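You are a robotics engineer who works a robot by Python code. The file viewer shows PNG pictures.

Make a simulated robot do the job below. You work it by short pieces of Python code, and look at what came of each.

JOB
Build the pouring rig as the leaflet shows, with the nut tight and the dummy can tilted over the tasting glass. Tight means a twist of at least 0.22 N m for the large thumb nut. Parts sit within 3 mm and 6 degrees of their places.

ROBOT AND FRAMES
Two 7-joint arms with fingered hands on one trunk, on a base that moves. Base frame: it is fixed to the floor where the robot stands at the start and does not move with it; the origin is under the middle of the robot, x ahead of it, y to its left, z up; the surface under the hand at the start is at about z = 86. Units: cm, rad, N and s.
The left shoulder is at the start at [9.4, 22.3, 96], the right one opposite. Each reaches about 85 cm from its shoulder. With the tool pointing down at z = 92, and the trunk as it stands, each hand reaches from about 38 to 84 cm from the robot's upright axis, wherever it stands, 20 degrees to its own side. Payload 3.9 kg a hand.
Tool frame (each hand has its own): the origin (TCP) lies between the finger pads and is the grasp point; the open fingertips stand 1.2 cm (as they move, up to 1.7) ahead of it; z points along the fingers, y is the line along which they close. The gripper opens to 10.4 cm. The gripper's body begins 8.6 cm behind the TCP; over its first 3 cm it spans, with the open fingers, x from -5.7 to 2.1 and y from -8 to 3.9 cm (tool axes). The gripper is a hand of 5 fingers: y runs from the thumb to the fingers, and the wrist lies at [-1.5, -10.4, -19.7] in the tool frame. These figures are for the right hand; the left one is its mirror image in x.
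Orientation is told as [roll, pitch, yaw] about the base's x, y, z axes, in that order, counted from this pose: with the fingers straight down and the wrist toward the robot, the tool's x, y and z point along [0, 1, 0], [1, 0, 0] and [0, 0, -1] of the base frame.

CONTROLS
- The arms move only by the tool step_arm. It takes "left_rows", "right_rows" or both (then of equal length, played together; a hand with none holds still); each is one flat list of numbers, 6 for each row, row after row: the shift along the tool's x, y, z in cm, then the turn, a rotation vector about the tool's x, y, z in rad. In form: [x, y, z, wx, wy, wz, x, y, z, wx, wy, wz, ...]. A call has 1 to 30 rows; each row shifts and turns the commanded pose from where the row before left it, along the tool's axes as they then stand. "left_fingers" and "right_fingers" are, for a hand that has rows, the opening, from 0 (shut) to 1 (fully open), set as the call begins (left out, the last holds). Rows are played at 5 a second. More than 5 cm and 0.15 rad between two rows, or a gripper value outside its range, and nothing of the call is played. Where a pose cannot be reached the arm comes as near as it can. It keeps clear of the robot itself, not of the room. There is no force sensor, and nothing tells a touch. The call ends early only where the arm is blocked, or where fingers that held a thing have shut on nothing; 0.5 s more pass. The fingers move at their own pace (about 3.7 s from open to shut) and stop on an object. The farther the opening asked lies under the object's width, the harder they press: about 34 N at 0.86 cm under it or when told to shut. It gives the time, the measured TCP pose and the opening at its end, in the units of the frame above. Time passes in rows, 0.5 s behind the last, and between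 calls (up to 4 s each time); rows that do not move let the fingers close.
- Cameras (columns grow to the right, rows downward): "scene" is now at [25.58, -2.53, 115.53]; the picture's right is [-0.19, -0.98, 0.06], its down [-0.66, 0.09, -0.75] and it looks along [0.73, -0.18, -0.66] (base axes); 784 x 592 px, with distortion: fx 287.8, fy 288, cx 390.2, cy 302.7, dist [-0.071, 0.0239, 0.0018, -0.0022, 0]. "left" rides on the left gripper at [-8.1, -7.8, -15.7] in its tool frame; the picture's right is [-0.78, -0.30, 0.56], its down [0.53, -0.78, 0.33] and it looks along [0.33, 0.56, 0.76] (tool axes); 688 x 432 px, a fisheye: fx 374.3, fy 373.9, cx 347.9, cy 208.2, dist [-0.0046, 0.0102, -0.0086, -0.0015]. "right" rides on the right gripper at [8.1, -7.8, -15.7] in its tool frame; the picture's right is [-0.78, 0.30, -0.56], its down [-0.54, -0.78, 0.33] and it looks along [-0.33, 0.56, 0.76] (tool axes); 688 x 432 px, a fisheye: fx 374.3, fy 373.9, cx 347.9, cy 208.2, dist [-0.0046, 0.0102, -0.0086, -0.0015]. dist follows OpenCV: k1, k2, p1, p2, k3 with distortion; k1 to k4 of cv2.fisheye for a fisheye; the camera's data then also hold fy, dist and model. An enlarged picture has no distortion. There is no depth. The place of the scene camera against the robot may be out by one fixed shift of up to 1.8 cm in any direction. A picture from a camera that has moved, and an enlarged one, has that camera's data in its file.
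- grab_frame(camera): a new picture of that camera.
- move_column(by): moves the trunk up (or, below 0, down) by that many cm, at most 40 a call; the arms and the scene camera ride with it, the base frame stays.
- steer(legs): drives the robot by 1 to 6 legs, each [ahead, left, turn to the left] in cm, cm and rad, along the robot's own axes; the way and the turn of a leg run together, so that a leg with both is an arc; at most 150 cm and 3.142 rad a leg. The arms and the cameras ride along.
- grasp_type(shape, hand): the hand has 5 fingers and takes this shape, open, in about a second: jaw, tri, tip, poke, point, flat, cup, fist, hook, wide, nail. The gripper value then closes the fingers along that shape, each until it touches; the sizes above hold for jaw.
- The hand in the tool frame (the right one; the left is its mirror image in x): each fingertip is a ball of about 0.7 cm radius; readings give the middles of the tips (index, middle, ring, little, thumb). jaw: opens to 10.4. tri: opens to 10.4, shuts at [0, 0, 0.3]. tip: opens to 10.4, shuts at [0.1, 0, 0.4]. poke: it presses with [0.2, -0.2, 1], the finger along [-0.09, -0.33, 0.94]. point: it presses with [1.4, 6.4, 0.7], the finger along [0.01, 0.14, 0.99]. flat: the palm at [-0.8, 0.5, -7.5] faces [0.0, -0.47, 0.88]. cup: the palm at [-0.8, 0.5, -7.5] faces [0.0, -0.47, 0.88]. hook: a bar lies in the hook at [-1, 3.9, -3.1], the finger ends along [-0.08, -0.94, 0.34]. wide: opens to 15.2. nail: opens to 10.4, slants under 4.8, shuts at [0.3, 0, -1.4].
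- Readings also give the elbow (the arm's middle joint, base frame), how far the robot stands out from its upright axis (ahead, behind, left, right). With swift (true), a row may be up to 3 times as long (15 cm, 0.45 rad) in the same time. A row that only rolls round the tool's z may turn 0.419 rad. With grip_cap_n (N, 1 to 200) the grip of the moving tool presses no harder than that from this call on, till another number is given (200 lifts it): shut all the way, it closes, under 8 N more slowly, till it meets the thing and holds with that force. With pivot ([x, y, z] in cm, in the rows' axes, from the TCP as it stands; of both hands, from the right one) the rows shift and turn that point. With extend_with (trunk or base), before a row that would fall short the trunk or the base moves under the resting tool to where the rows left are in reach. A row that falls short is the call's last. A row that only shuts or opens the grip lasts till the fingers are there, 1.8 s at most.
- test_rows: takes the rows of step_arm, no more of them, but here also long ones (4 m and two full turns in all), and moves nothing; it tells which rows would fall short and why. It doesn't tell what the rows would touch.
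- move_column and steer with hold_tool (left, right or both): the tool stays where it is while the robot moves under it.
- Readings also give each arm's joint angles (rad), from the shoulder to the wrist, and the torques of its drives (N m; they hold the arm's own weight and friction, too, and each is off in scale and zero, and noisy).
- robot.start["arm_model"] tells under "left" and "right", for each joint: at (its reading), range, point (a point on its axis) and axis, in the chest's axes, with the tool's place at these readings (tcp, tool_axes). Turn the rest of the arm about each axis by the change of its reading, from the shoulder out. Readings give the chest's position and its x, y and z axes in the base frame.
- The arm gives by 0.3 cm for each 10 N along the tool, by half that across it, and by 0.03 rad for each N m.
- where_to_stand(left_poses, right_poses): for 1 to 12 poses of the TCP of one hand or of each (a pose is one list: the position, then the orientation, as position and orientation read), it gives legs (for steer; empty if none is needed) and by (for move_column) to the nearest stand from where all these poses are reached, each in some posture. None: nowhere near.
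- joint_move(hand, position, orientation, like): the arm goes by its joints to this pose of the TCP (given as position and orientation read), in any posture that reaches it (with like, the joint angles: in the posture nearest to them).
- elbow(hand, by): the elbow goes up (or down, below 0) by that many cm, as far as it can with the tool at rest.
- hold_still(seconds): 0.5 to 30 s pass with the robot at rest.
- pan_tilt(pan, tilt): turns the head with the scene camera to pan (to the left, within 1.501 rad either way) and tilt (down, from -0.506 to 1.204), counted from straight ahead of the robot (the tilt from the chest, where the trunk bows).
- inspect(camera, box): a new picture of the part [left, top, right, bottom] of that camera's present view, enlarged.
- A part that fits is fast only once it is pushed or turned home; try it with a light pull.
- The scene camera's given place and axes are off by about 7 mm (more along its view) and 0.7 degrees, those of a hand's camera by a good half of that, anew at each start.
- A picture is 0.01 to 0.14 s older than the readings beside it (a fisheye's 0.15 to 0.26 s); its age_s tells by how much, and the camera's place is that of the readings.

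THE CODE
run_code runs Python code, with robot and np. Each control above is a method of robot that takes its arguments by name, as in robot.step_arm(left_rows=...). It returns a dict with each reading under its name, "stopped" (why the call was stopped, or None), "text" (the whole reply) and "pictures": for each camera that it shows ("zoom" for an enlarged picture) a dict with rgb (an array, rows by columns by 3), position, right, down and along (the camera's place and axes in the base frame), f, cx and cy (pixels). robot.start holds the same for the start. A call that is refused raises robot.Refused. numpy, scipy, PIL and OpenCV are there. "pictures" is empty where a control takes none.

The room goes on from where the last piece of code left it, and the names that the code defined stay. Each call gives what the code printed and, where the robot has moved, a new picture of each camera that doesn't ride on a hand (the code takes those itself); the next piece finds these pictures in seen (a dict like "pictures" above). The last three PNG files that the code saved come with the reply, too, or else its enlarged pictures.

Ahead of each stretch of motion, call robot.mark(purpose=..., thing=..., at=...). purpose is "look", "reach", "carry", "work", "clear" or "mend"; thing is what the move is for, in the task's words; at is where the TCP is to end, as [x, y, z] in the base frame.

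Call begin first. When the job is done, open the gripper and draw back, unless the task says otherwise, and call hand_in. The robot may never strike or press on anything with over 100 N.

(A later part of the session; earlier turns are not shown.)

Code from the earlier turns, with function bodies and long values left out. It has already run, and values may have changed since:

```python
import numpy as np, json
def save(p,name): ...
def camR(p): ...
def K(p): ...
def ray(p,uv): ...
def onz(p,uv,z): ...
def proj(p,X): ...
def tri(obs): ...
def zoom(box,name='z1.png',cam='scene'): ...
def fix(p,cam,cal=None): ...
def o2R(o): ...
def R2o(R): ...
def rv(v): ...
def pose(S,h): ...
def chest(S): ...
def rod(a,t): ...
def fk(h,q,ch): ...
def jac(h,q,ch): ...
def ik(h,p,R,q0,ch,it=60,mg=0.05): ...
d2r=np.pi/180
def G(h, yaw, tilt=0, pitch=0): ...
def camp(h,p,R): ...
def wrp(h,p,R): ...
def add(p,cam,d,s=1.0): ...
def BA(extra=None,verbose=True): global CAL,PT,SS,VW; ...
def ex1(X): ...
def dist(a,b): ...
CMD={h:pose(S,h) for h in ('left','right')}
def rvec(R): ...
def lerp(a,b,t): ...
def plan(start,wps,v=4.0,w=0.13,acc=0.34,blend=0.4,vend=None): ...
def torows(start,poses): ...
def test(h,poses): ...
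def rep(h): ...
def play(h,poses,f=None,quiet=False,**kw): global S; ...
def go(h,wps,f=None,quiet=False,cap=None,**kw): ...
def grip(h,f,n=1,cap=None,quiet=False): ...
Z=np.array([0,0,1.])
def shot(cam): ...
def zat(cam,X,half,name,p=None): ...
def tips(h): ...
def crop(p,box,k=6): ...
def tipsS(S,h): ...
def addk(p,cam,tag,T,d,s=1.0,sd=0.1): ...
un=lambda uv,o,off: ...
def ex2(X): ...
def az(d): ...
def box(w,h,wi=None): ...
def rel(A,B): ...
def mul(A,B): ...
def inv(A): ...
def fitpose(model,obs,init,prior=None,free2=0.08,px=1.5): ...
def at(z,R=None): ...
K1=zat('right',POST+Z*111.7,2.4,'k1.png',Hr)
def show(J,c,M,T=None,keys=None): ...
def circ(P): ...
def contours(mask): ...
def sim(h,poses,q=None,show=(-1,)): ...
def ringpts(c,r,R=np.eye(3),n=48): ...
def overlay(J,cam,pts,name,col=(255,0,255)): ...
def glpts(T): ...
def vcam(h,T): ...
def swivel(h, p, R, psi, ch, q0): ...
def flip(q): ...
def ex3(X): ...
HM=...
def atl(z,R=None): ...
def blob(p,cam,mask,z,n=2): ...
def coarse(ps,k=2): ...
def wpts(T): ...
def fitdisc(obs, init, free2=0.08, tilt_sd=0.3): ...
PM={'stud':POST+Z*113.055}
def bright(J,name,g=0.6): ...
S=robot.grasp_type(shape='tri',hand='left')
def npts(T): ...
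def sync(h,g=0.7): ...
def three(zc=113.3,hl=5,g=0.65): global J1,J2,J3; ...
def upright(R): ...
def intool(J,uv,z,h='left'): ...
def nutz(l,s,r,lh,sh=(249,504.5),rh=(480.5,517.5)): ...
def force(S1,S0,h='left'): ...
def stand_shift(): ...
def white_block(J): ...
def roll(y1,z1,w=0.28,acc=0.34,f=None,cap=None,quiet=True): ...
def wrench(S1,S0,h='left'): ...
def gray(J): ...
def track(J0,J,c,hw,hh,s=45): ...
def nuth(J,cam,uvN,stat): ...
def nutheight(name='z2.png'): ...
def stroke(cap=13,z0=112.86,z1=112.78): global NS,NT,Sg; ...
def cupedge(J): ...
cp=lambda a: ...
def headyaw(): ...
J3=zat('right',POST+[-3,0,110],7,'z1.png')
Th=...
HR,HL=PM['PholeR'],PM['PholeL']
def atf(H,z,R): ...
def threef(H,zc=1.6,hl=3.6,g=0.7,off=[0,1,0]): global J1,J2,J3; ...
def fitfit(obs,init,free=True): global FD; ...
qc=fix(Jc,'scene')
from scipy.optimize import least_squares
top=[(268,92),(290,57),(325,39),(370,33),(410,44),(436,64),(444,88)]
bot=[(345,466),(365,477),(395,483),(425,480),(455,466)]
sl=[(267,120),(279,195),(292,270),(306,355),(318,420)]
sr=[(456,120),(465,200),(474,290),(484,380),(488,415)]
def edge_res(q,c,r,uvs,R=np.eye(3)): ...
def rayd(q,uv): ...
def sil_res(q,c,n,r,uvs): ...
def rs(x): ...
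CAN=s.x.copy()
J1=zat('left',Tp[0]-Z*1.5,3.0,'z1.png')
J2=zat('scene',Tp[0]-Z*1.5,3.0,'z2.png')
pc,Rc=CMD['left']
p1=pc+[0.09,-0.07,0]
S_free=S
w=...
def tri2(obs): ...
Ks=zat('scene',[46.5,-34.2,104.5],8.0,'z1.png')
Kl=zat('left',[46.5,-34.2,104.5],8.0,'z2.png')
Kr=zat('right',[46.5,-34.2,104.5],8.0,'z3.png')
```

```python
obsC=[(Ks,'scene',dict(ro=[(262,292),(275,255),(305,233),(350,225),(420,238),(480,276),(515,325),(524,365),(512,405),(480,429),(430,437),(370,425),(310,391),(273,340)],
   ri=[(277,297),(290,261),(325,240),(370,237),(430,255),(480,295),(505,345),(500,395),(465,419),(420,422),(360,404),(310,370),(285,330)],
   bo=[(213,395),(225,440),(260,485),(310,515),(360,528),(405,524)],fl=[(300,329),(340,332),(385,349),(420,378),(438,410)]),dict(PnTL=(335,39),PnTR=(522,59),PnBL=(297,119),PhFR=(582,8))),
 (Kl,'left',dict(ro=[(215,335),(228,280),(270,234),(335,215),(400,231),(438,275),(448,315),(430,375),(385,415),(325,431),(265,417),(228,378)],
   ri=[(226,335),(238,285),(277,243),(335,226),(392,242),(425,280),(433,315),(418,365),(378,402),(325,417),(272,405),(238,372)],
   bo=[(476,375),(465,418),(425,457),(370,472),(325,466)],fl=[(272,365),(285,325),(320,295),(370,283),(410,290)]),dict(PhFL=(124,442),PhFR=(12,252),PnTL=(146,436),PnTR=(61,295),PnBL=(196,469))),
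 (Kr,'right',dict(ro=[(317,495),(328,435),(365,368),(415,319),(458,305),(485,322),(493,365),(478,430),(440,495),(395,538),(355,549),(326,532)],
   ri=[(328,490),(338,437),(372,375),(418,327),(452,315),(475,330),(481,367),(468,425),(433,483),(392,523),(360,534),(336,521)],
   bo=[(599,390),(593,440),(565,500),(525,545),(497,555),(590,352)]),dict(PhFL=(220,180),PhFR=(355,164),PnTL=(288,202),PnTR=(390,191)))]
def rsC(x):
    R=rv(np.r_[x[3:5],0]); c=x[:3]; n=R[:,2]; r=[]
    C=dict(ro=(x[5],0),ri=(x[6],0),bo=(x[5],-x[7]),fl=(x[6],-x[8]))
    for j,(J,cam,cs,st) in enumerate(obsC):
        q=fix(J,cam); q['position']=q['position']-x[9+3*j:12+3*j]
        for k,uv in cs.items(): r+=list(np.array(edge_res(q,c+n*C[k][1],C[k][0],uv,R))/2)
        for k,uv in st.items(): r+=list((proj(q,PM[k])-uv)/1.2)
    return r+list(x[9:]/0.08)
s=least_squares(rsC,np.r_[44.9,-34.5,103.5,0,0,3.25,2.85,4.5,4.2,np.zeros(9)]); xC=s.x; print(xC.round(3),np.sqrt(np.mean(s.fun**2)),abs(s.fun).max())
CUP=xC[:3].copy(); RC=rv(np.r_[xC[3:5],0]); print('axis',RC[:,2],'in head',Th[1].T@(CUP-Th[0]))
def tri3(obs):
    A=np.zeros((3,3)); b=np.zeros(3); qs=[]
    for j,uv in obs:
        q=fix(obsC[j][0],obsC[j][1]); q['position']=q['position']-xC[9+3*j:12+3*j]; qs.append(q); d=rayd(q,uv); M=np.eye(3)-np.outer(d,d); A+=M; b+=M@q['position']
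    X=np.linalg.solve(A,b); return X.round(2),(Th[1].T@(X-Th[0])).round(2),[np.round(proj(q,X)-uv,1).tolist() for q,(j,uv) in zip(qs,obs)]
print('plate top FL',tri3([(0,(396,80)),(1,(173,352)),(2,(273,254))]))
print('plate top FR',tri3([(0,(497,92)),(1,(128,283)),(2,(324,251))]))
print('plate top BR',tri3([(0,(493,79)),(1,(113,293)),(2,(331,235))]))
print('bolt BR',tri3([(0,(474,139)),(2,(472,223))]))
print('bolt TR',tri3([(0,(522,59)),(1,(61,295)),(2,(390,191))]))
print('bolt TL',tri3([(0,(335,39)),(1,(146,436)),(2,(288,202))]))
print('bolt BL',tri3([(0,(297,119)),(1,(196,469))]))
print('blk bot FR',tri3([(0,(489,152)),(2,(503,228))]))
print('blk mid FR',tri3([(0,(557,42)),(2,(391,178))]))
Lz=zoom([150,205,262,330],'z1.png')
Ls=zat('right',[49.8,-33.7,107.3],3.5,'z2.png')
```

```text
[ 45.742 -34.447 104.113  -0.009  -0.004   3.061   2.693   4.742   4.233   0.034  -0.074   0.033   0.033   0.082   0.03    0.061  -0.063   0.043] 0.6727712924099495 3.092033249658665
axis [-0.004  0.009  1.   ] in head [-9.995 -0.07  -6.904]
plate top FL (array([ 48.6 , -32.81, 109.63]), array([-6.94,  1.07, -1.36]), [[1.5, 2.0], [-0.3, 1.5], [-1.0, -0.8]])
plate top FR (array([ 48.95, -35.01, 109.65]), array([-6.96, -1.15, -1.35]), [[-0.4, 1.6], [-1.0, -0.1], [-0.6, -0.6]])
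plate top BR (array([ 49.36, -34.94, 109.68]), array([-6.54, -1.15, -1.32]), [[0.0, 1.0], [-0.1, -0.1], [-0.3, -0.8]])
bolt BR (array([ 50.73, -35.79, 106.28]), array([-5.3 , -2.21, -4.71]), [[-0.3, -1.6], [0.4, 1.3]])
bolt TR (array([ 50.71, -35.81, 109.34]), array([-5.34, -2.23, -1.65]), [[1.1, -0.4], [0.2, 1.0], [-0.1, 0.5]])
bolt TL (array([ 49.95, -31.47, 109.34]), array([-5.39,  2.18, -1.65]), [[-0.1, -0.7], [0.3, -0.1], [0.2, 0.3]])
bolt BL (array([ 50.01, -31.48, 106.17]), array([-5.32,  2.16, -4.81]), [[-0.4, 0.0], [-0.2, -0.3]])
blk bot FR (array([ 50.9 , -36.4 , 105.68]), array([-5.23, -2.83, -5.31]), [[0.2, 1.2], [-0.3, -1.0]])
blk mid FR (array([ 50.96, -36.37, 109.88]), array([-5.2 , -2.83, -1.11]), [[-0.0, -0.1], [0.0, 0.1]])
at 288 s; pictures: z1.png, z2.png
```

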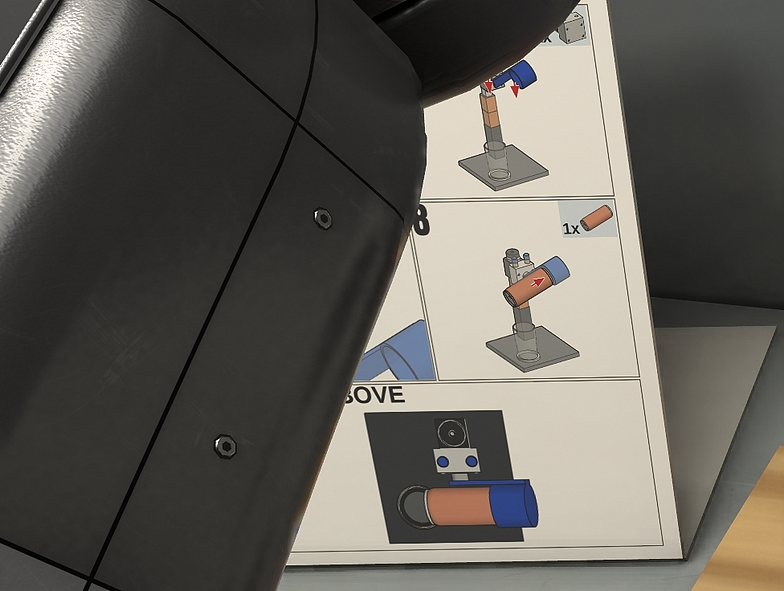

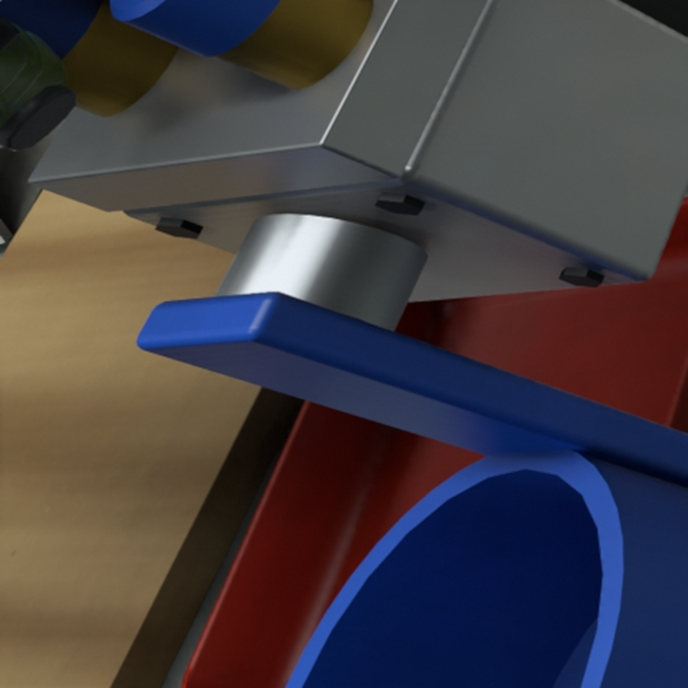

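```python
for uv in [(40,240),(290,267),(480,285),(700,307),(780,315)]: print(onz(qc,uv,86).round(1),end=' ')
print('\nscene cam',fix(Ks,'scene')['position'])
HA=Th[1][:,0].copy(); HA[2]=-0.004; HA/=np.linalg.norm(HA)       # hinge axis
HP=CUP+RC[:,2]*(107.80-CUP[2])                                     # hinge point on the can axis
print(HA,HP)
def about(T,deg): 
    Q=rv(-HA*deg*d2r); return (HP+Q@(T[0]-HP),Q@T[1])
print('top after 90',about((HP+Z*5,np.eye(3)),90)[0])
canT=np.array([CAN[0],CAN[1],CAN[2]])
Rk=G('left',-41,-6); pk=canT-Z*1.6
Ri=G('left',-81,-6); pi_=CUP+Z*(13.34-4.23-1.6)
print('tool z',Rk[:,2],Ri[:,2])
pc,Rc=CMD['left']
A1=plan(CMD['left'],[(pc+Z*4.5+[0,0.2,0],Rc),([58,-12,114],G('left',-60,-5)),(pk+Z*8+[-0.5,0,0],Rk),(pk+Z*3.4,Rk)],v=4.2,vend=0.25)
r=test('left',A1); print([p.round(1).tolist() for p,R in A1])
A2=plan((pk,Rk),[(pk+Z*7+[-1,0,0],Rk),([53,-10,117],G('left',-60,-6)),(pi_+Z*8+[0,3,0],Ri),(pi_+Z*5.2,Ri)],v=4.2)
A3=[about((pi_,Ri),a) for a in range(0,91,6)]
allp=A1+[(pk,Rk)]+A2+A3
o=sim('left',allp,show=list(range(0,len(allp),3)))
r=test('left',allp)
```

```text
[72.2 21.5 86. ] [73.7 12.4 86. ] [74.9  5.7 86. ] [76.3 -1.9 86. ] [76.7 -4.6 86. ] 
scene cam [ 19.933 -23.582 136.856]
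[ 0.987  0.163 -0.004] [ 45.727 -34.415 107.8  ]
top after 90 [ 44.893 -29.485 107.8  ]
tool z [ 0.069  0.079 -0.995] [ 0.103  0.016 -0.995]
14 rows: every row is in reach
left fingertips at the last pose, as now bent (base frame): [[67.4, 3.6, 100.5], [68.5, 5.4, 100.9], [68.2, 6.7, 107.8], [68.8, 7.6, 108.4], [66.7, 5.6, 100.9]]
[[51.6, -31.2, 115.1], [52.0, -30.0, 117.2], [53.3, -26.1, 117.0], [54.6, -22.1, 116.2], [55.9, -18.3, 115.4], [57.3, -14.4, 114.3], [58.9, -10.8, 113.1], [60.6, -7.2, 111.6], [62.4, -3.8, 110.0], [64.1, -0.4, 108.3], [65.9, 2.9, 106.4], [67.1, 4.9, 104.3], [67.3, 4.9, 102.2], [67.4, 4.9, 101.1]]
0 q [ 1.9   0.42 -1.47  1.57  2.13 -1.17 -0.35] err 0.0 elbow [ 41.   7. 127.] wrist [ 54. -20. 134.]
3 q [ 1.97  0.65 -1.52  1.67  2.04 -1.18 -0.25] err 0.0 elbow [ 38.  13. 128.] wrist [ 53. -12. 136.]
6 q [ 1.97  0.89 -1.6   1.73  1.88 -1.13 -0.2 ] err 0.0 elbow [ 33.  19. 126.] wrist [ 53.  -2. 133.]
9 q [ 1.88  1.01 -1.66  1.58  1.8  -1.07 -0.29] err 0.0 elbow [ 31.  22. 123.] wrist [ 57.   7. 128.]
12 q [ 1.77  1.02 -1.7   1.44  1.77 -0.95 -0.36] err 0.0 elbow [ 31.  22. 121.] wrist [ 59.  11. 122.]
15 q [ 1.72  1.03 -1.72  1.46  1.75 -0.88 -0.37] err 0.02 elbow [ 31.  22. 120.] wrist [ 59.  11. 119.]
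18 q [ 1.88  1.06 -1.67  1.62  1.78 -1.06 -0.28] err 0.0 elbow [ 29.  23. 123.] wrist [ 55.   8. 127.]
21 q [ 2.01  1.04 -1.6   1.83  1.85 -1.17 -0.16] err 0.0 elbow [ 29.  22. 125.] wrist [ 50.   2. 134.]
24 q [ 2.08  0.87 -1.53  1.93  1.94 -1.18 -0.05] err 0.0 elbow [ 32.  19. 129.] wrist [ 46.  -7. 137.]
27 q [ 2.1   0.58 -1.49  1.89  1.97 -1.12  0.02] err 0.0 elbow [ 37.  11. 132.] wrist [ 44. -17. 139.]
30 q [ 2.08  0.39 -1.52  1.84  1.91 -1.03  0.08] err 0.0 elbow [ 40.   6. 133.] wrist [ 44. -24. 137.]
33 q [ 1.95  0.55 -1.59  2.07  1.66 -0.74  0.19] err 0.0 elbow [ 39.  10. 128.] wrist [ 43. -20. 129.]
36 q [ 1.78  0.75 -1.59  2.23  1.38 -0.43  0.28] err 0.01 elbow [ 37.  16. 123.] wrist [ 42. -14. 123.]
39 q [ 1.42  0.88 -1.45  2.29  0.98 -0.16  0.41] err 0.01 elbow [ 34.  19. 114.] wrist [ 41. -10. 116.]
42 q [ 0.96  0.89 -1.23  2.24  0.78  0.13  0.34] err 0.0 elbow [ 30.  19. 105.] wrist [ 41.  -9. 108.]
45 q [ 0.73  0.8  -1.19  2.1   0.7   0.52  0.24] err 0.0 elbow [ 28.  17. 100.] wrist [ 41. -10. 100.]
30 rows: every row is in reach
left fingertips at the last pose, as now bent (base frame): [[44.2, -31.3, 108.5], [46.2, -30.7, 108.3], [45.8, -23.7, 107.2], [46.8, -22.9, 107.1], [45.2, -30.8, 106.7]]
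at 288 s; pictures: scene
```

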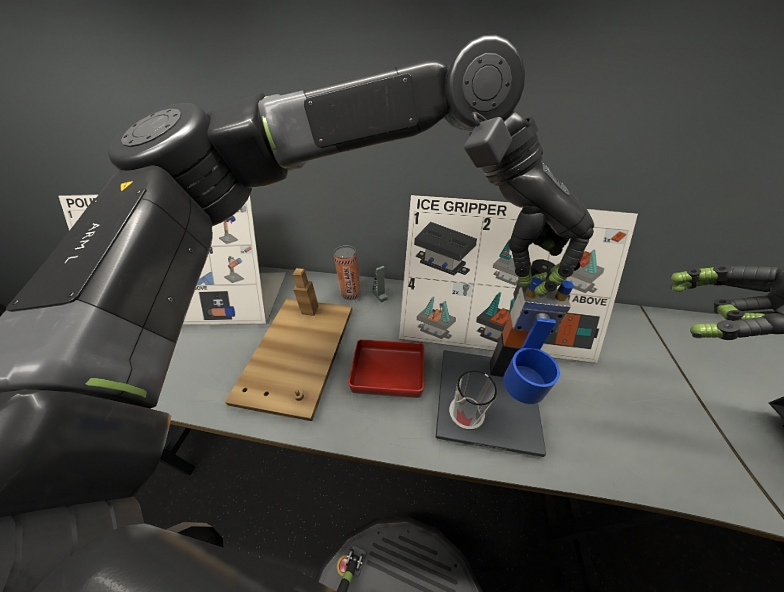

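```python
pc,Rc=CMD['left']
robot.mark(purpose='clear',thing='second fitting',at=(pc+Z*4).tolist())
play('left',[(pc-Z*0.15+[0,0.08,0],Rc)]*3,f=0.19)
robot.mark(purpose='reach',thing='dummy can',at=pk.tolist())
go('left',[(pc+Z*5+[0,0.2,0],Rc),([58,-12,114],G('left',-60,-5)),(pk+Z*8+[-0.5,0,0],Rk),(pk+Z*3.6,Rk)],f=0.70,v=4.2,vend=0.25)
J1=zat('left',canT-Z*2,8,'z1.png'); J2=zat('scene',canT-Z*1,8,'z2.png')
overlay(J1,'left',[ringpts(canT,CAN[3],np.eye(3),40),ringpts(canT-Z*13.34,CAN[4],np.eye(3),40)],'z1.png')
Lz=zoom([180,240,262,326],'z3.png')
print(S['left_fingertips'],tips('left').round(2))
```

```text
left t 288.9 pos [ 51.48 -31.07 113.46] err [-0.116  0.102 -0.072] rot err [ 5. -5.  4.] w 2.02 stopped None
  q [1.881, 0.442, -1.489, 1.607, 2.103, -1.138, -0.34] tq [14.07, -0.49, 6.46, -1.33, 0.42, 0.77, 0.15] elbow [41.12, 7.07, 126.49]
left t 292.9 pos [ 67.45   4.84 101.35] err [ 0.002 -0.103  0.01 ] rot err [1. 1. 1.] w 7.05 stopped None
  q [1.761, 1.019, -1.712, 1.442, 1.77, -0.929, -0.368] tq [13.68, -2.42, 6.96, -0.6, 0.04, 0.65, 0.26] elbow [30.36, 22.01, 120.56]
[[-0.9, 4.48, 0.4], [0.87, 4.41, 0.4], [2.52, -0.72, -5.61], [3.61, -0.81, -6.19], [0.06, -4.31, 0.2]] [[ 70.27   1.26 100.85]
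 [ 71.37   2.63 101.04]
 [ 68.17   6.76 107.19]
 [ 68.77   7.59 107.89]
 [ 64.25   7.73 101.16]]
at 293 s; pictures: scene, z2.png, z1.png, z3.png
```

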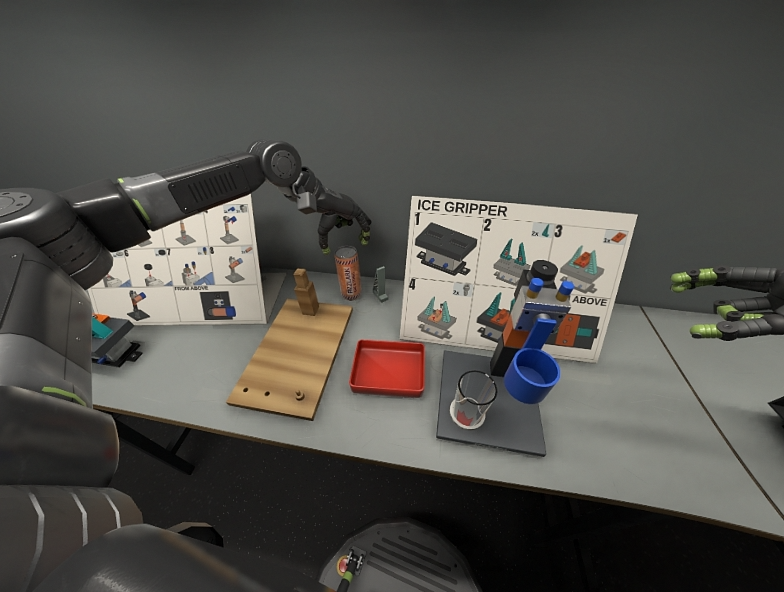

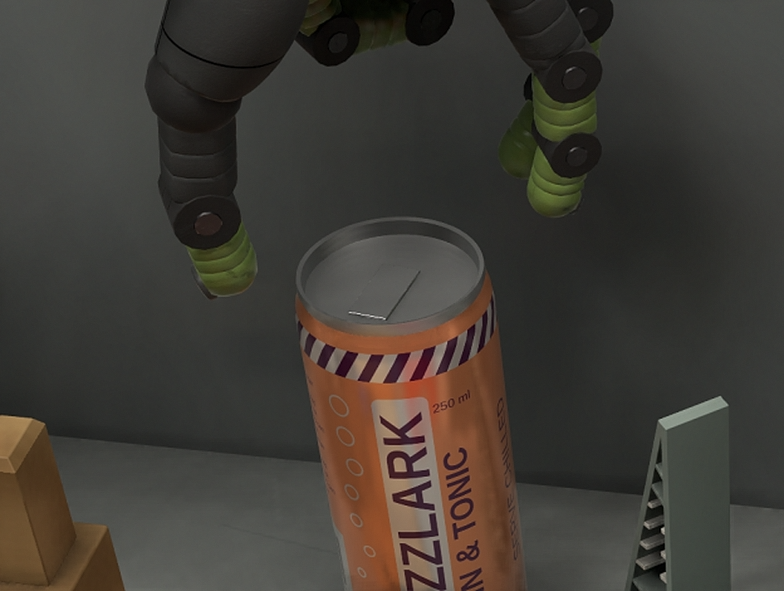

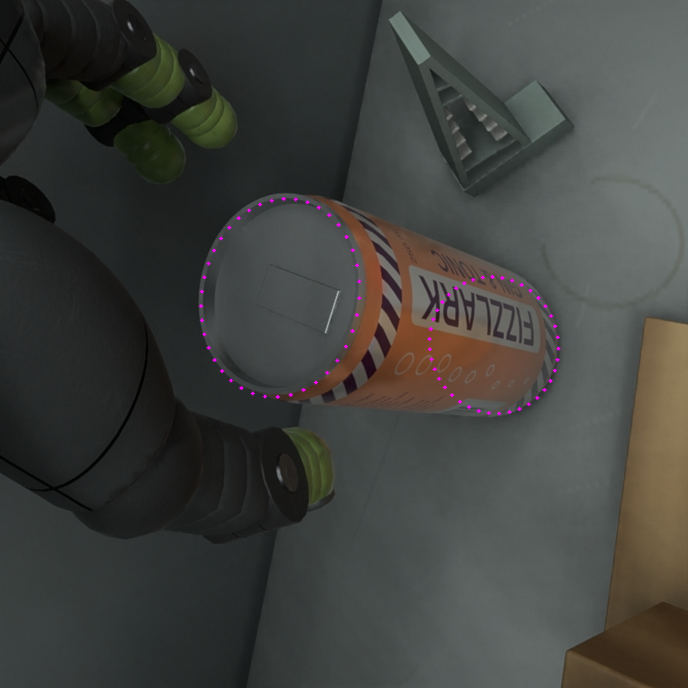

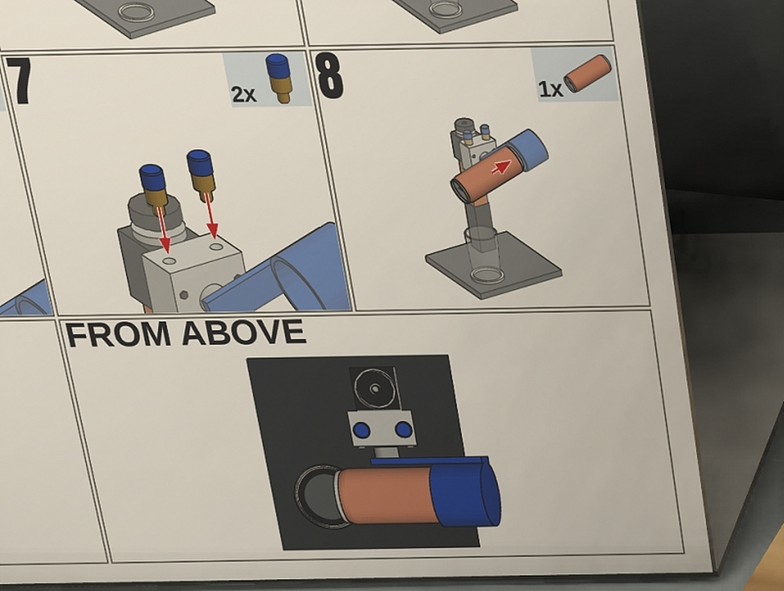

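```python
q1=fix(J1,'left'); q2=fix(J2,'scene')
t1=[(199,300),(207,248),(232,212),(265,194),(207,352),(232,385),(330,207),(356,245),(365,292),(356,342),(330,380)]
s1=[(345,203),(440,240),(520,272),(330,405),(420,411),(490,415)]
t2=[(295,282),(312,247),(350,223),(398,217),(445,228),(475,248),(486,272)]
def rs(x):
    c=np.array([x[0],x[1],0])
    return edge_res(qc,c+Z*x[2],x[3],top)+edge_res(qc,c+Z*86,x[4],bot)+sil_res(qc,c+Z*92,Z,x[5],sl+sr)+edge_res(q1,c+Z*x[2],x[3],t1[:6])+sil_res(q1,c+Z*92,Z,x[5],s1)+edge_res(q2,c+Z*x[2],x[3],t2)
s=least_squares(rs,CAN); print(s.x,s.fun.round(1)); CAN2=s.x.copy()
La=zoom([196,286,244,323],'z1.png'); Lb=zoom([112,284,164,323],'z2.png'); Lc=zoom([214,249,256,283],'z3.png')
```

```text
[67.36   4.861 99.427  2.525  2.367  2.666] [-2.5 -1.5  0.4  0.6 -3.5 -5.  -0.2  1.6  0.2 -0.2 -0.3 -1.6 -1.8 -0.1  0.8  2.6  2.7  0.2  0.  -1.3 -1.7 -1.8  1.2  5.4  5.7  3.5  3.1  3.2  1.4
  2.4  2.6 -1.5 -1.8 -2.8 -1.6 -1.7  1.3 -0.8 -5.1 -5.   1.3]
at 293 s; pictures: z1.png, z2.png, z3.png
```

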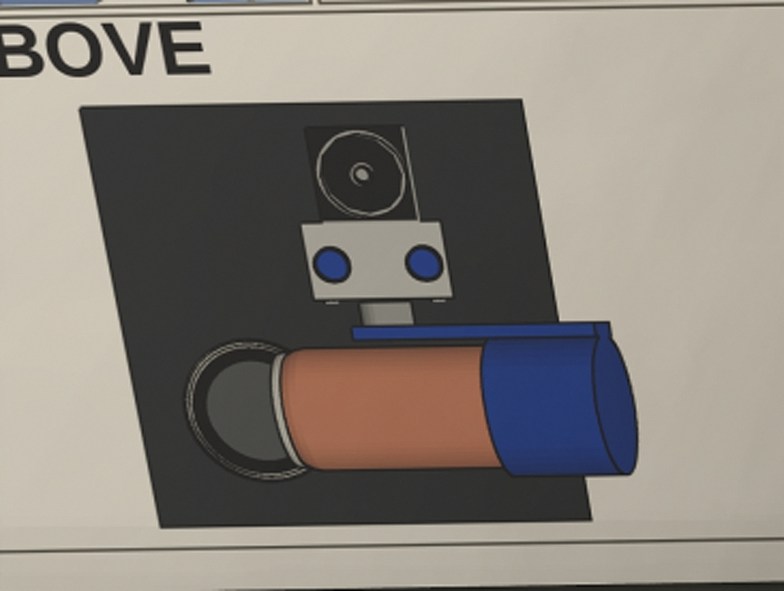

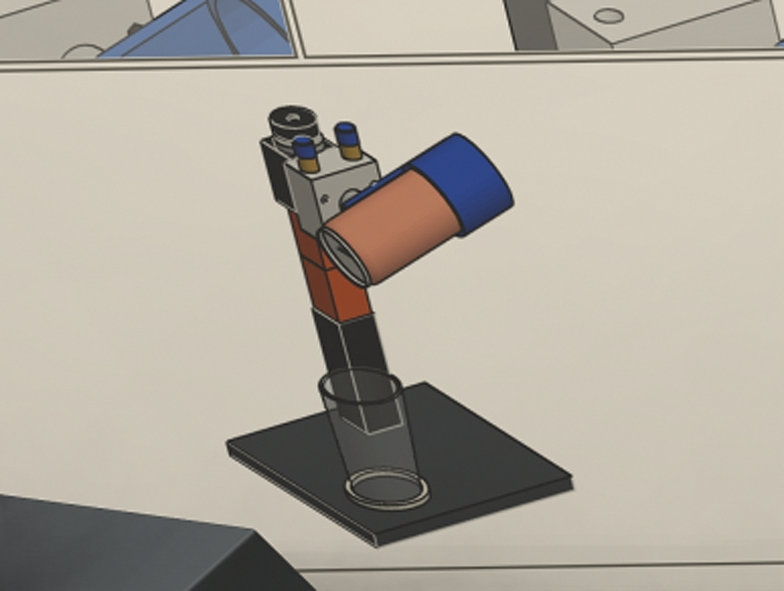

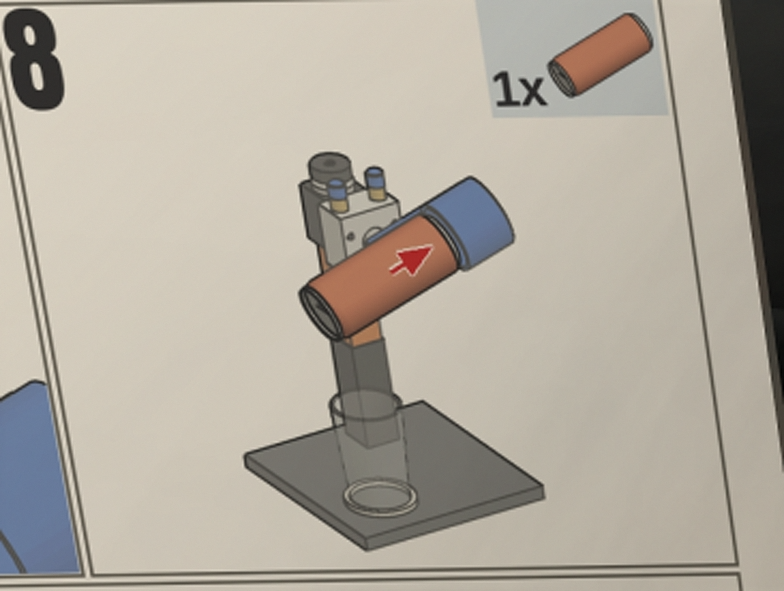

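```python
HP=CUP+RC[:,2]*(108.39-CUP[2])
overlay(Ls,'right',[ringpts(HP+HA*4.8,1.1,rv(np.cross(Z,HA)*np.pi/2),40),ringpts(HP+HA*3.5,1.1,rv(np.cross(Z,HA)*np.pi/2),40)],'z3.png')
canT=np.array([67.40,4.88,99.38]); pk=canT-Z*1.4-0.08*az(-41)+[0,0.04,0]
go('left',[(pk,Rk)],f=0.62,v=1.4)
S_empty=S
grip('left',0.0,n=3,cap=18)
print(S['left_fingertips'])
J1=zat('left',canT-Z*4,8,'z1.png'); J2=zat('scene',canT-Z*5.5,8.5,'z2.png')
for J,c,nm in ((J1,'left','z1.png'),(J2,'scene','z2.png')): overlay(J,c,[ringpts(canT,2.5,np.eye(3),40),ringpts(canT-Z*13.38,2.4,np.eye(3),40)],nm)
```

```text
left t 294.4 pos [67.42  4.97 97.96] err [ 0.08  -0.002 -0.02 ] rot err [1. 1. 1.] w 6.35 stopped None
  q [1.693, 1.026, -1.716, 1.447, 1.749, -0.864, -0.379] tq [13.21, -1.24, 6.73, 0.13, -0.01, 0.73, 0.25] elbow [30.92, 21.93, 119.63]
left t 296.3 pos [67.39  4.94 97.98] err [ 0.05  -0.032  0.   ] rot err [1. 1. 1.] w 4.38 stopped None
  q [1.695, 1.028, -1.717, 1.449, 1.747, -0.864, -0.377] tq [13.19, -1.21, 6.72, 0.16, 0.1, 0.68, 0.21] elbow [30.92, 21.93, 119.63]
[[-0.98, 2.94, 0.39], [0.87, 3.04, 0.37], [2.37, -0.73, -6.38], [3.64, -0.73, -6.81], [-0.04, -3.08, 0.3]]
at 296 s; pictures: scene, z3.png, z1.png, z2.png
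```

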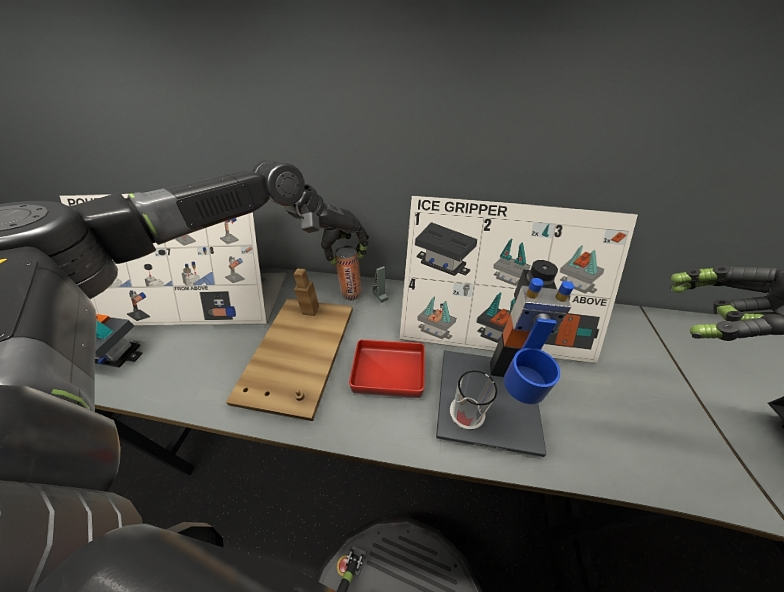

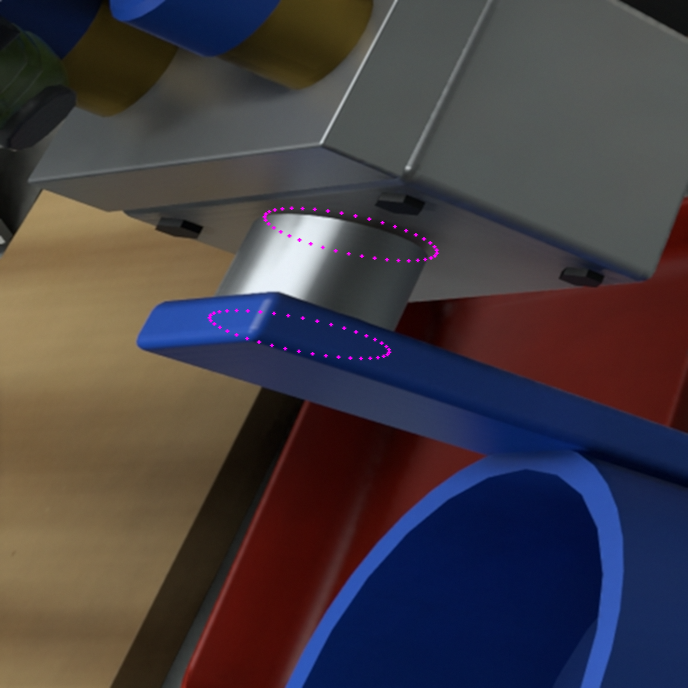

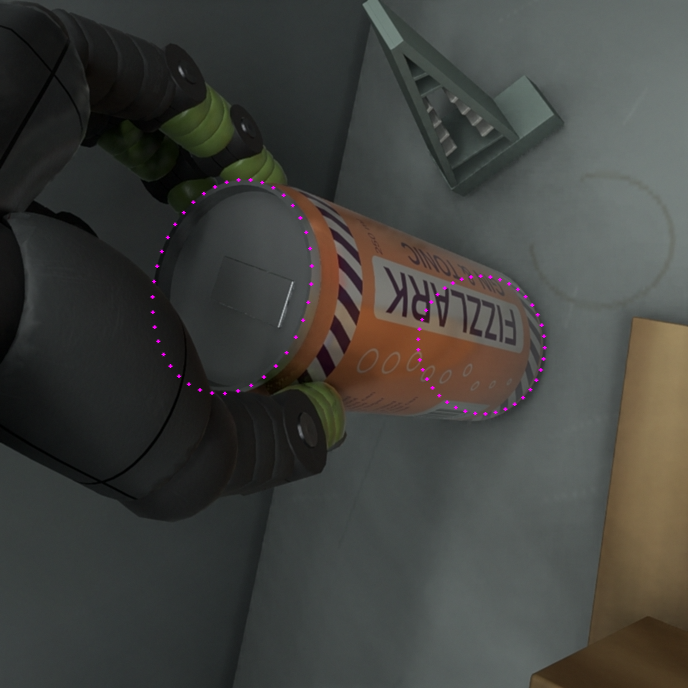

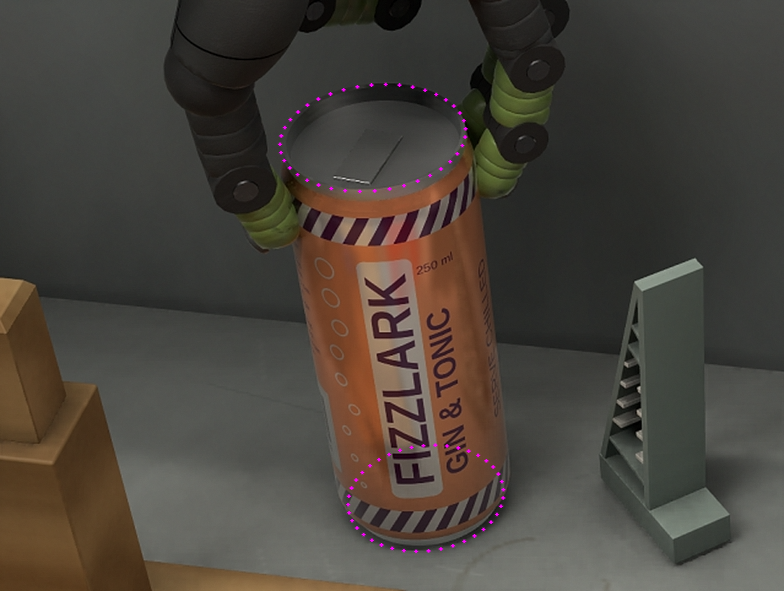

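```python
LC=13.38
INH=rel(pose(S,'left'),(canT,np.eye(3))); print(INH)
Rcan=rv([0,0,-40*d2r])
def atc(z,off=(0,0,0),R=None): return mul((CUP+Z*(LC+z)+np.array(off,float),Rcan if R is None else R),inv(INH))
ph,Ri=atc(1.0,-0.35*az(9)); print(ph,R2o(Ri))
robot.mark(purpose='carry',thing='dummy can',at=atc(-4.23)[0].tolist())
A2=plan(CMD['left'],[(pk+Z*7+[-0.8,0,0],Rk),([52,-9,117],G('left',-60,-6)),(ph+Z*2.6+[-2.2,3.5,0],Ri),(ph,Ri)],v=3.8,acc=0.22,vend=0.2)
r=test('left',A2); print([p.round(1).tolist() for p,R in A2])
if r['text'].startswith('every row is in reach'):
    play('left',A2)
    Tp=mul(pose(S,'left'),INH); print(Tp[0],S['left_fingertips'])
    def threec(zc=4.0,hl=9.0):
        global J1,J2,J3
        C=CUP+Z*zc+az(9)*1.0
        J1=zat('left',C,hl,'z1.png'); J2=zat('scene',C,hl,'z2.png'); J3=zat('right',C,hl,'z3.png')
        for J,c,nm in ((J1,'left','z1.png'),(J2,'scene','z2.png'),(J3,'right','z3.png')): bright(J,nm,0.8)
    threec(5.5,9.5)
```

```text
(array([ 0.108,  0.045, -1.396]), array([[ 0.652,  0.751,  0.105],
       [ 0.755, -0.656, -0.001],
       [ 0.068,  0.08 , -0.994]]))
[ 45.427 -34.45  117.093] [ 0.105  0.001 -1.413]
19 rows: every row is in reach
left fingertips at the last pose, as now bent (base frame): [[45.0, -37.6, 116.4], [46.8, -37.3, 116.6], [47.0, -33.5, 123.6], [48.1, -33.3, 124.2], [44.9, -31.4, 116.7]]
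[[67.2, 5.0, 98.8], [67.1, 5.0, 100.5], [66.7, 4.9, 102.9], [65.2, 3.6, 105.5], [63.0, 1.5, 107.8], [60.7, -0.7, 109.8], [58.3, -2.9, 111.8], [56.1, -5.2, 113.6], [53.9, -7.9, 115.2], [51.9, -10.8, 116.5], [50.2, -14.0, 117.4], [48.6, -17.4, 118.0], [47.2, -20.9, 118.5], [45.9, -24.4, 118.9], [44.7, -27.9, 119.1], [44.0, -30.9, 119.1], [44.4, -32.8, 118.3], [45.1, -33.9, 117.5], [45.4, -34.4, 117.1]]
left t 301.2 pos [ 45.3  -34.39 117.01] err [-0.127  0.06  -0.083] rot err [ 0. -1.  2.] w 4.35 stopped None
  q [2.105, 0.401, -1.522, 1.855, 1.925, -1.035, 0.086] tq [11.85, 0.96, 6.29, -2.59, -0.22, 0.78, 0.19] elbow [39.13, 5.71, 132.98]
[ 45.268 -34.443 118.41 ] [[-0.98, 2.94, 0.39], [0.85, 2.94, 0.35], [2.44, -0.34, -6.69], [3.75, -0.57, -7.0], [-0.13, -3.08, 0.26]]
at 301 s; pictures: scene, z1.png, z2.png, z3.png
```

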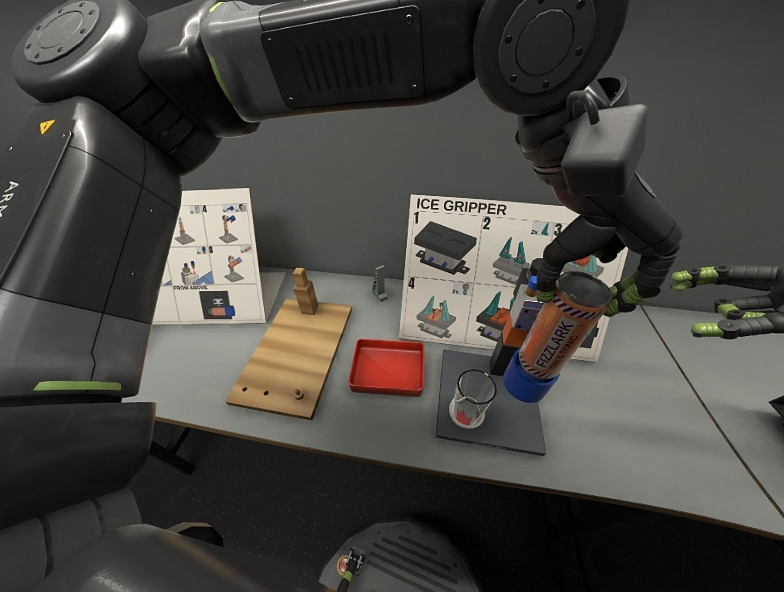

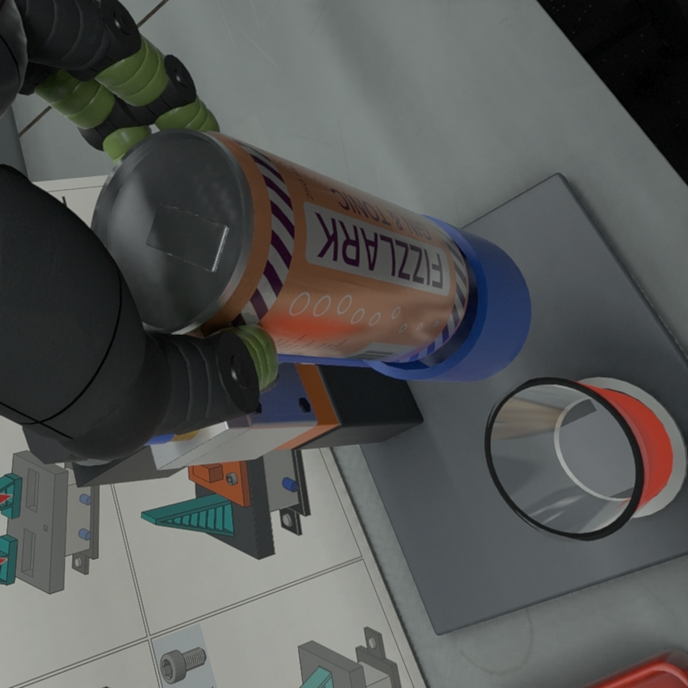

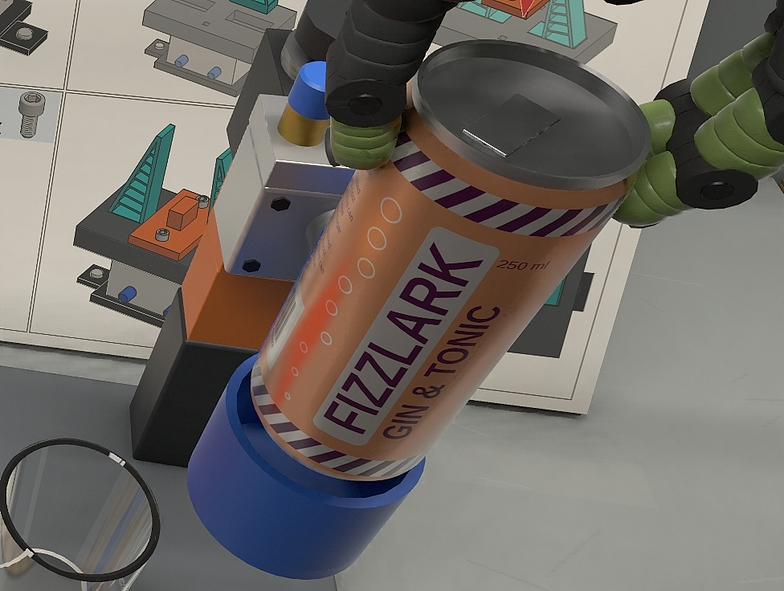

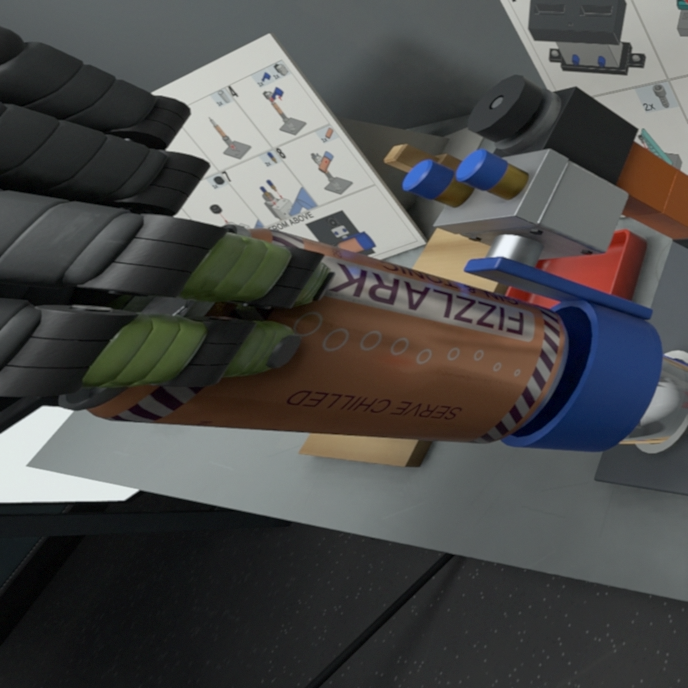

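```python
CD=np.array([2.655,2.5,12.1])   # body radius, top rim radius, depth of the upper edge of the lower stripe band
def fitcan(obs,init,free=True):
    global CD
    def res(x):
        R=rv(np.r_[x[3:5],0])@init[1]; t=init[0]+x[:3]; n=R[:,2]; D=CD+x[5:8]; r=[]
        for j,(J,cam,cs,st) in enumerate(obs):
            q=fix(J,cam); q['position']=q['position']-x[8+3*j:11+3*j]
            for k,uv in cs.items():
                if k=='sil': e=sil_res(q,t-n*7,n,D[0],uv)
                elif k=='top': e=edge_res(q,t,D[1],uv,R)
                elif k=='band': e=edge_res(q,t-n*D[2],D[0],uv,R)
                elif k=='ro': e=edge_res(q,CUP,xC[5],uv,RC)
                elif k=='ri': e=edge_res(q,CUP,xC[6],uv,RC)
                elif k=='bo': e=edge_res(q,CUP-RC[:,2]*xC[7],xC[5],uv,RC)
                r+=list(np.array(e)/1.5)
            for k,uv in st.items(): r+=list((proj(q,PM[k])-uv)/1.3)
        return r+list(x[8:]/0.1)+list(x[5:8]/(np.array([.03,.05,.4]) if free else 0.003))
    s=least_squares(res,np.zeros(8+3*len(obs))); x=s.x; sd=np.sqrt(np.diag(np.linalg.inv(s.jac.T@s.jac)))
    t,R=init[0]+x[:3],rv(np.r_[x[3:5],0])@init[1]; CD=CD+x[5:8]
    print('fit',t,'axis',R[:,2],'bottom-CUP',t-R[:,2]*LC-CUP,'dims',CD,'rms',np.sqrt(np.mean(s.fun**2)).round(2),'max',abs(s.fun).max().round(1),'offs',x[8:].round(2),'sd',sd[:5].round(3))
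    return t,R
Tq=fitcan([(J1,'left',dict(sil=[(250,144),(330,178),(420,215),(290,355),(340,358),(390,361)],top=[(92,220),(108,175),(140,142),(175,129),(170,333)],band=[(456,280),(452,310),(437,338),(449,250)],ro=[(487,295),(478,335),(452,367),(415,379),(385,376),(465,238)],bo=[(531,310),(520,350),(490,375),(515,262)]),dict(PnBL=(305,405),PnTL=(254,408))),
 (J2,'scene',dict(sil=[(345,196),(305,268),(265,340),(600,235),(520,337),(445,433)],top=[(412,82),(432,52),(480,39),(540,47),(600,73),(640,112),(651,148)],band=[(262,380),(285,416),(325,444),(370,459),(400,460)],ro=[(222,405),(235,445),(275,487),(330,510),(380,510),(415,490),(236,370)],bo=[(187,475),(200,520),(240,558),(300,579),(345,572)]),dict(PnTL=(281,204),PnBL=(251,266),PhFL=(275,160))),
 (J3,'right',dict(sil=[(200,423),(330,432),(460,441),(330,248),(430,276),(520,301)],band=[(545,335),(536,372),(515,407),(492,430)],ro=[(599,335),(590,375),(565,420),(535,444),(590,308)],bo=[(662,365),(650,405),(625,438),(655,330)]),dict(PhFL=(434,228),PhFR=(539,221),PnTR=(562,241),stud=(498,103)))],Tp)
print(rel(pose(S,'left'),Tq))
```

```text
fit [ 45.258 -34.38  118.404] axis [-0.007  0.003  1.   ] bottom-CUP [-0.384  0.033  0.911] dims [ 2.647  2.477 11.461] rms 2.47 max 14.4 offs [-0.02 -0.04  0.05 -0.04 -0.03  0.02  0.17  0.03 -0.43] sd [0.063 0.033 0.053 0.004 0.007]
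(array([ 0.108, -0.018, -1.39 ]), array([[ 0.653,  0.751,  0.099],
       [ 0.755, -0.656, -0.005],
       [ 0.061,  0.078, -0.995]]))
at 301 s; pictures: none, as the robot has not moved
```

```python
show(J3,'right',PM,None,['PhFL','PhFR','PnTR','stud'])
def rimviews(T,hl=5.0):
    global K1,K2,K3
    C=CUP+Z*0.6
    K1=zat('left',C,hl,'z1.png'); K2=zat('scene',C,hl,'z2.png'); K3=zat('right',C,hl,'z3.png'); n=T[1][:,2]
    for J,c,nm in ((K1,'left','z1.png'),(K2,'scene','z2.png'),(K3,'right','z3.png')):
        overlay(J,c,[ringpts(CUP,xC[5],RC,48),ringpts(T[0]-n*12.6,2.65,T[1],48),ringpts(T[0]-n*8,2.65,T[1],48)],nm)
rimviews(Tq)
```

```text
{'PhFL': (432, 229), 'PhFR': (513, 219), 'PnTR': (534, 235), 'stud': (496, 105)}
at 301 s; pictures: z1.png, z2.png, z3.png
```

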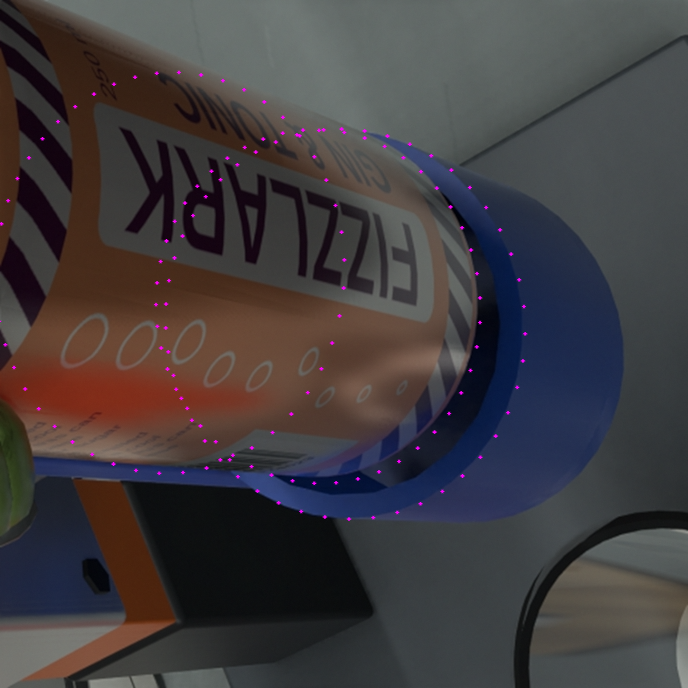

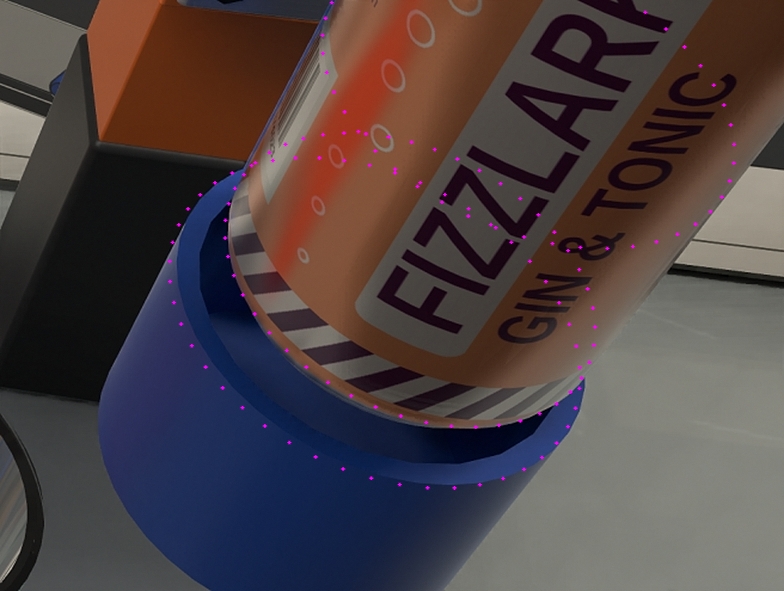

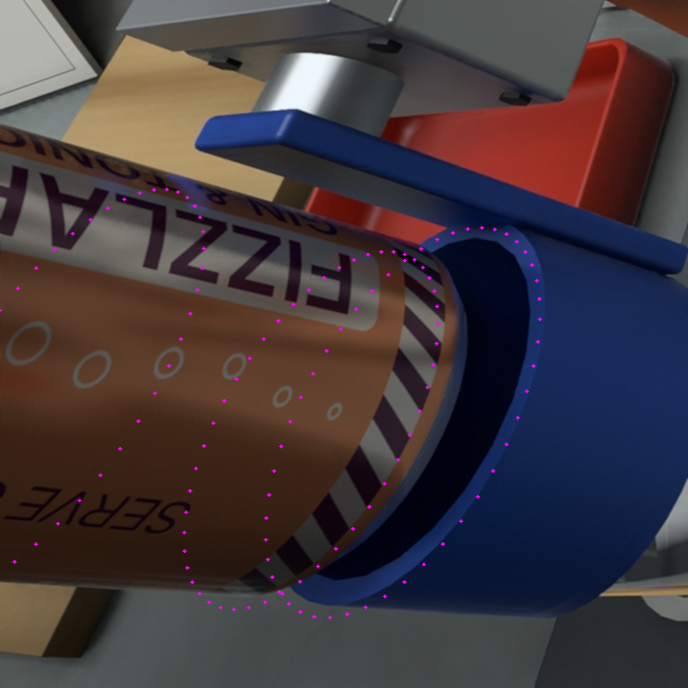

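```python
Tq=fitcan([(J1,'left',dict(sil=[(250,144),(330,178),(420,215),(290,355),(340,358),(390,361)],top=[(92,220),(108,175),(140,142),(175,129),(170,333)],band=[(456,280),(452,310),(437,338),(449,250)],ro=[(487,295),(478,335),(452,367),(415,379),(385,376),(465,238)],bo=[(531,310),(520,350),(490,375),(515,262)]),dict(PnBL=(305,405))),
 (J2,'scene',dict(sil=[(345,196),(305,268),(265,340),(600,235),(520,337),(445,433)],top=[(412,82),(432,52),(480,39),(540,47),(600,73),(640,112),(651,148)],band=[(262,380),(285,416),(325,444),(370,459),(400,460)],ro=[(222,405),(235,445),(275,487),(330,510),(380,510),(415,490),(236,370)],bo=[(187,475),(200,520),(240,558),(300,579),(345,572)]),dict(PnTL=(281,204),PnBL=(251,266),PhFL=(275,160))),
 (J3,'right',dict(sil=[(200,423),(330,432),(460,441),(330,248),(430,276),(520,301)],ro=[(599,335),(590,375),(565,420),(535,444),(590,308)],bo=[(662,365),(650,405),(625,438),(655,330)]),dict(PhFL=(434,228),stud=(498,103))),
 (K3,'right',dict(sil=[(0,125),(190,176),(380,229),(0,582),(130,588),(250,592)],band=[(405,290),(396,360),(367,435),(325,500),(275,557)],ro=[(543,285),(530,380),(490,475),(430,555),(370,597),(330,604),(490,226),(450,231)]),dict(PnTR=(384,45),PnTL=(224,63),PhFL=(121,28))),
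 (K2,'scene',dict(sil=[(325,30),(280,112),(240,187),(780,135),(680,260),(600,360)],band=[(252,230),(285,292),(340,342),(410,375),(490,388),(550,380)],ro=[(177,255),(195,330),(255,407),(340,462),(445,485),(530,468),(578,415),(195,205)],bo=[(99,410),(120,495),(180,570)]),{}),
 (K1,'left',dict(sil=[(100,15),(240,75),(370,131),(60,458),(160,464),(280,473)],band=[(445,250),(445,320),(420,382),(375,432)],ro=[(522,310),(505,405),(450,482),(360,517),(280,503),(490,205),(440,157)],bo=[(623,355),(600,450),(540,507),(590,250)]),dict(PnBL=(96,576)))],Tp)
print(rel(pose(S,'left'),Tq))
```

```text
fit [ 45.177 -34.376 118.411] axis [-0.025  0.012  1.   ] bottom-CUP [-0.234 -0.084  0.923] dims [ 2.667  2.472 11.72 ] rms 1.57 max 5.7 offs [-0.01 -0.04  0.03  0.01 -0.03  0.    0.1  -0.02 -0.05  0.14 -0.   -0.01  0.12 -0.09 -0.11 -0.08 -0.05  0.15] sd [0.038 0.024 0.043 0.002 0.004]
(array([ 0.029, -0.035, -1.406]), array([[ 0.655,  0.751,  0.083],
       [ 0.755, -0.656, -0.016],
       [ 0.042,  0.074, -0.996]]))
at 301 s; pictures: none, as the robot has not moved
```

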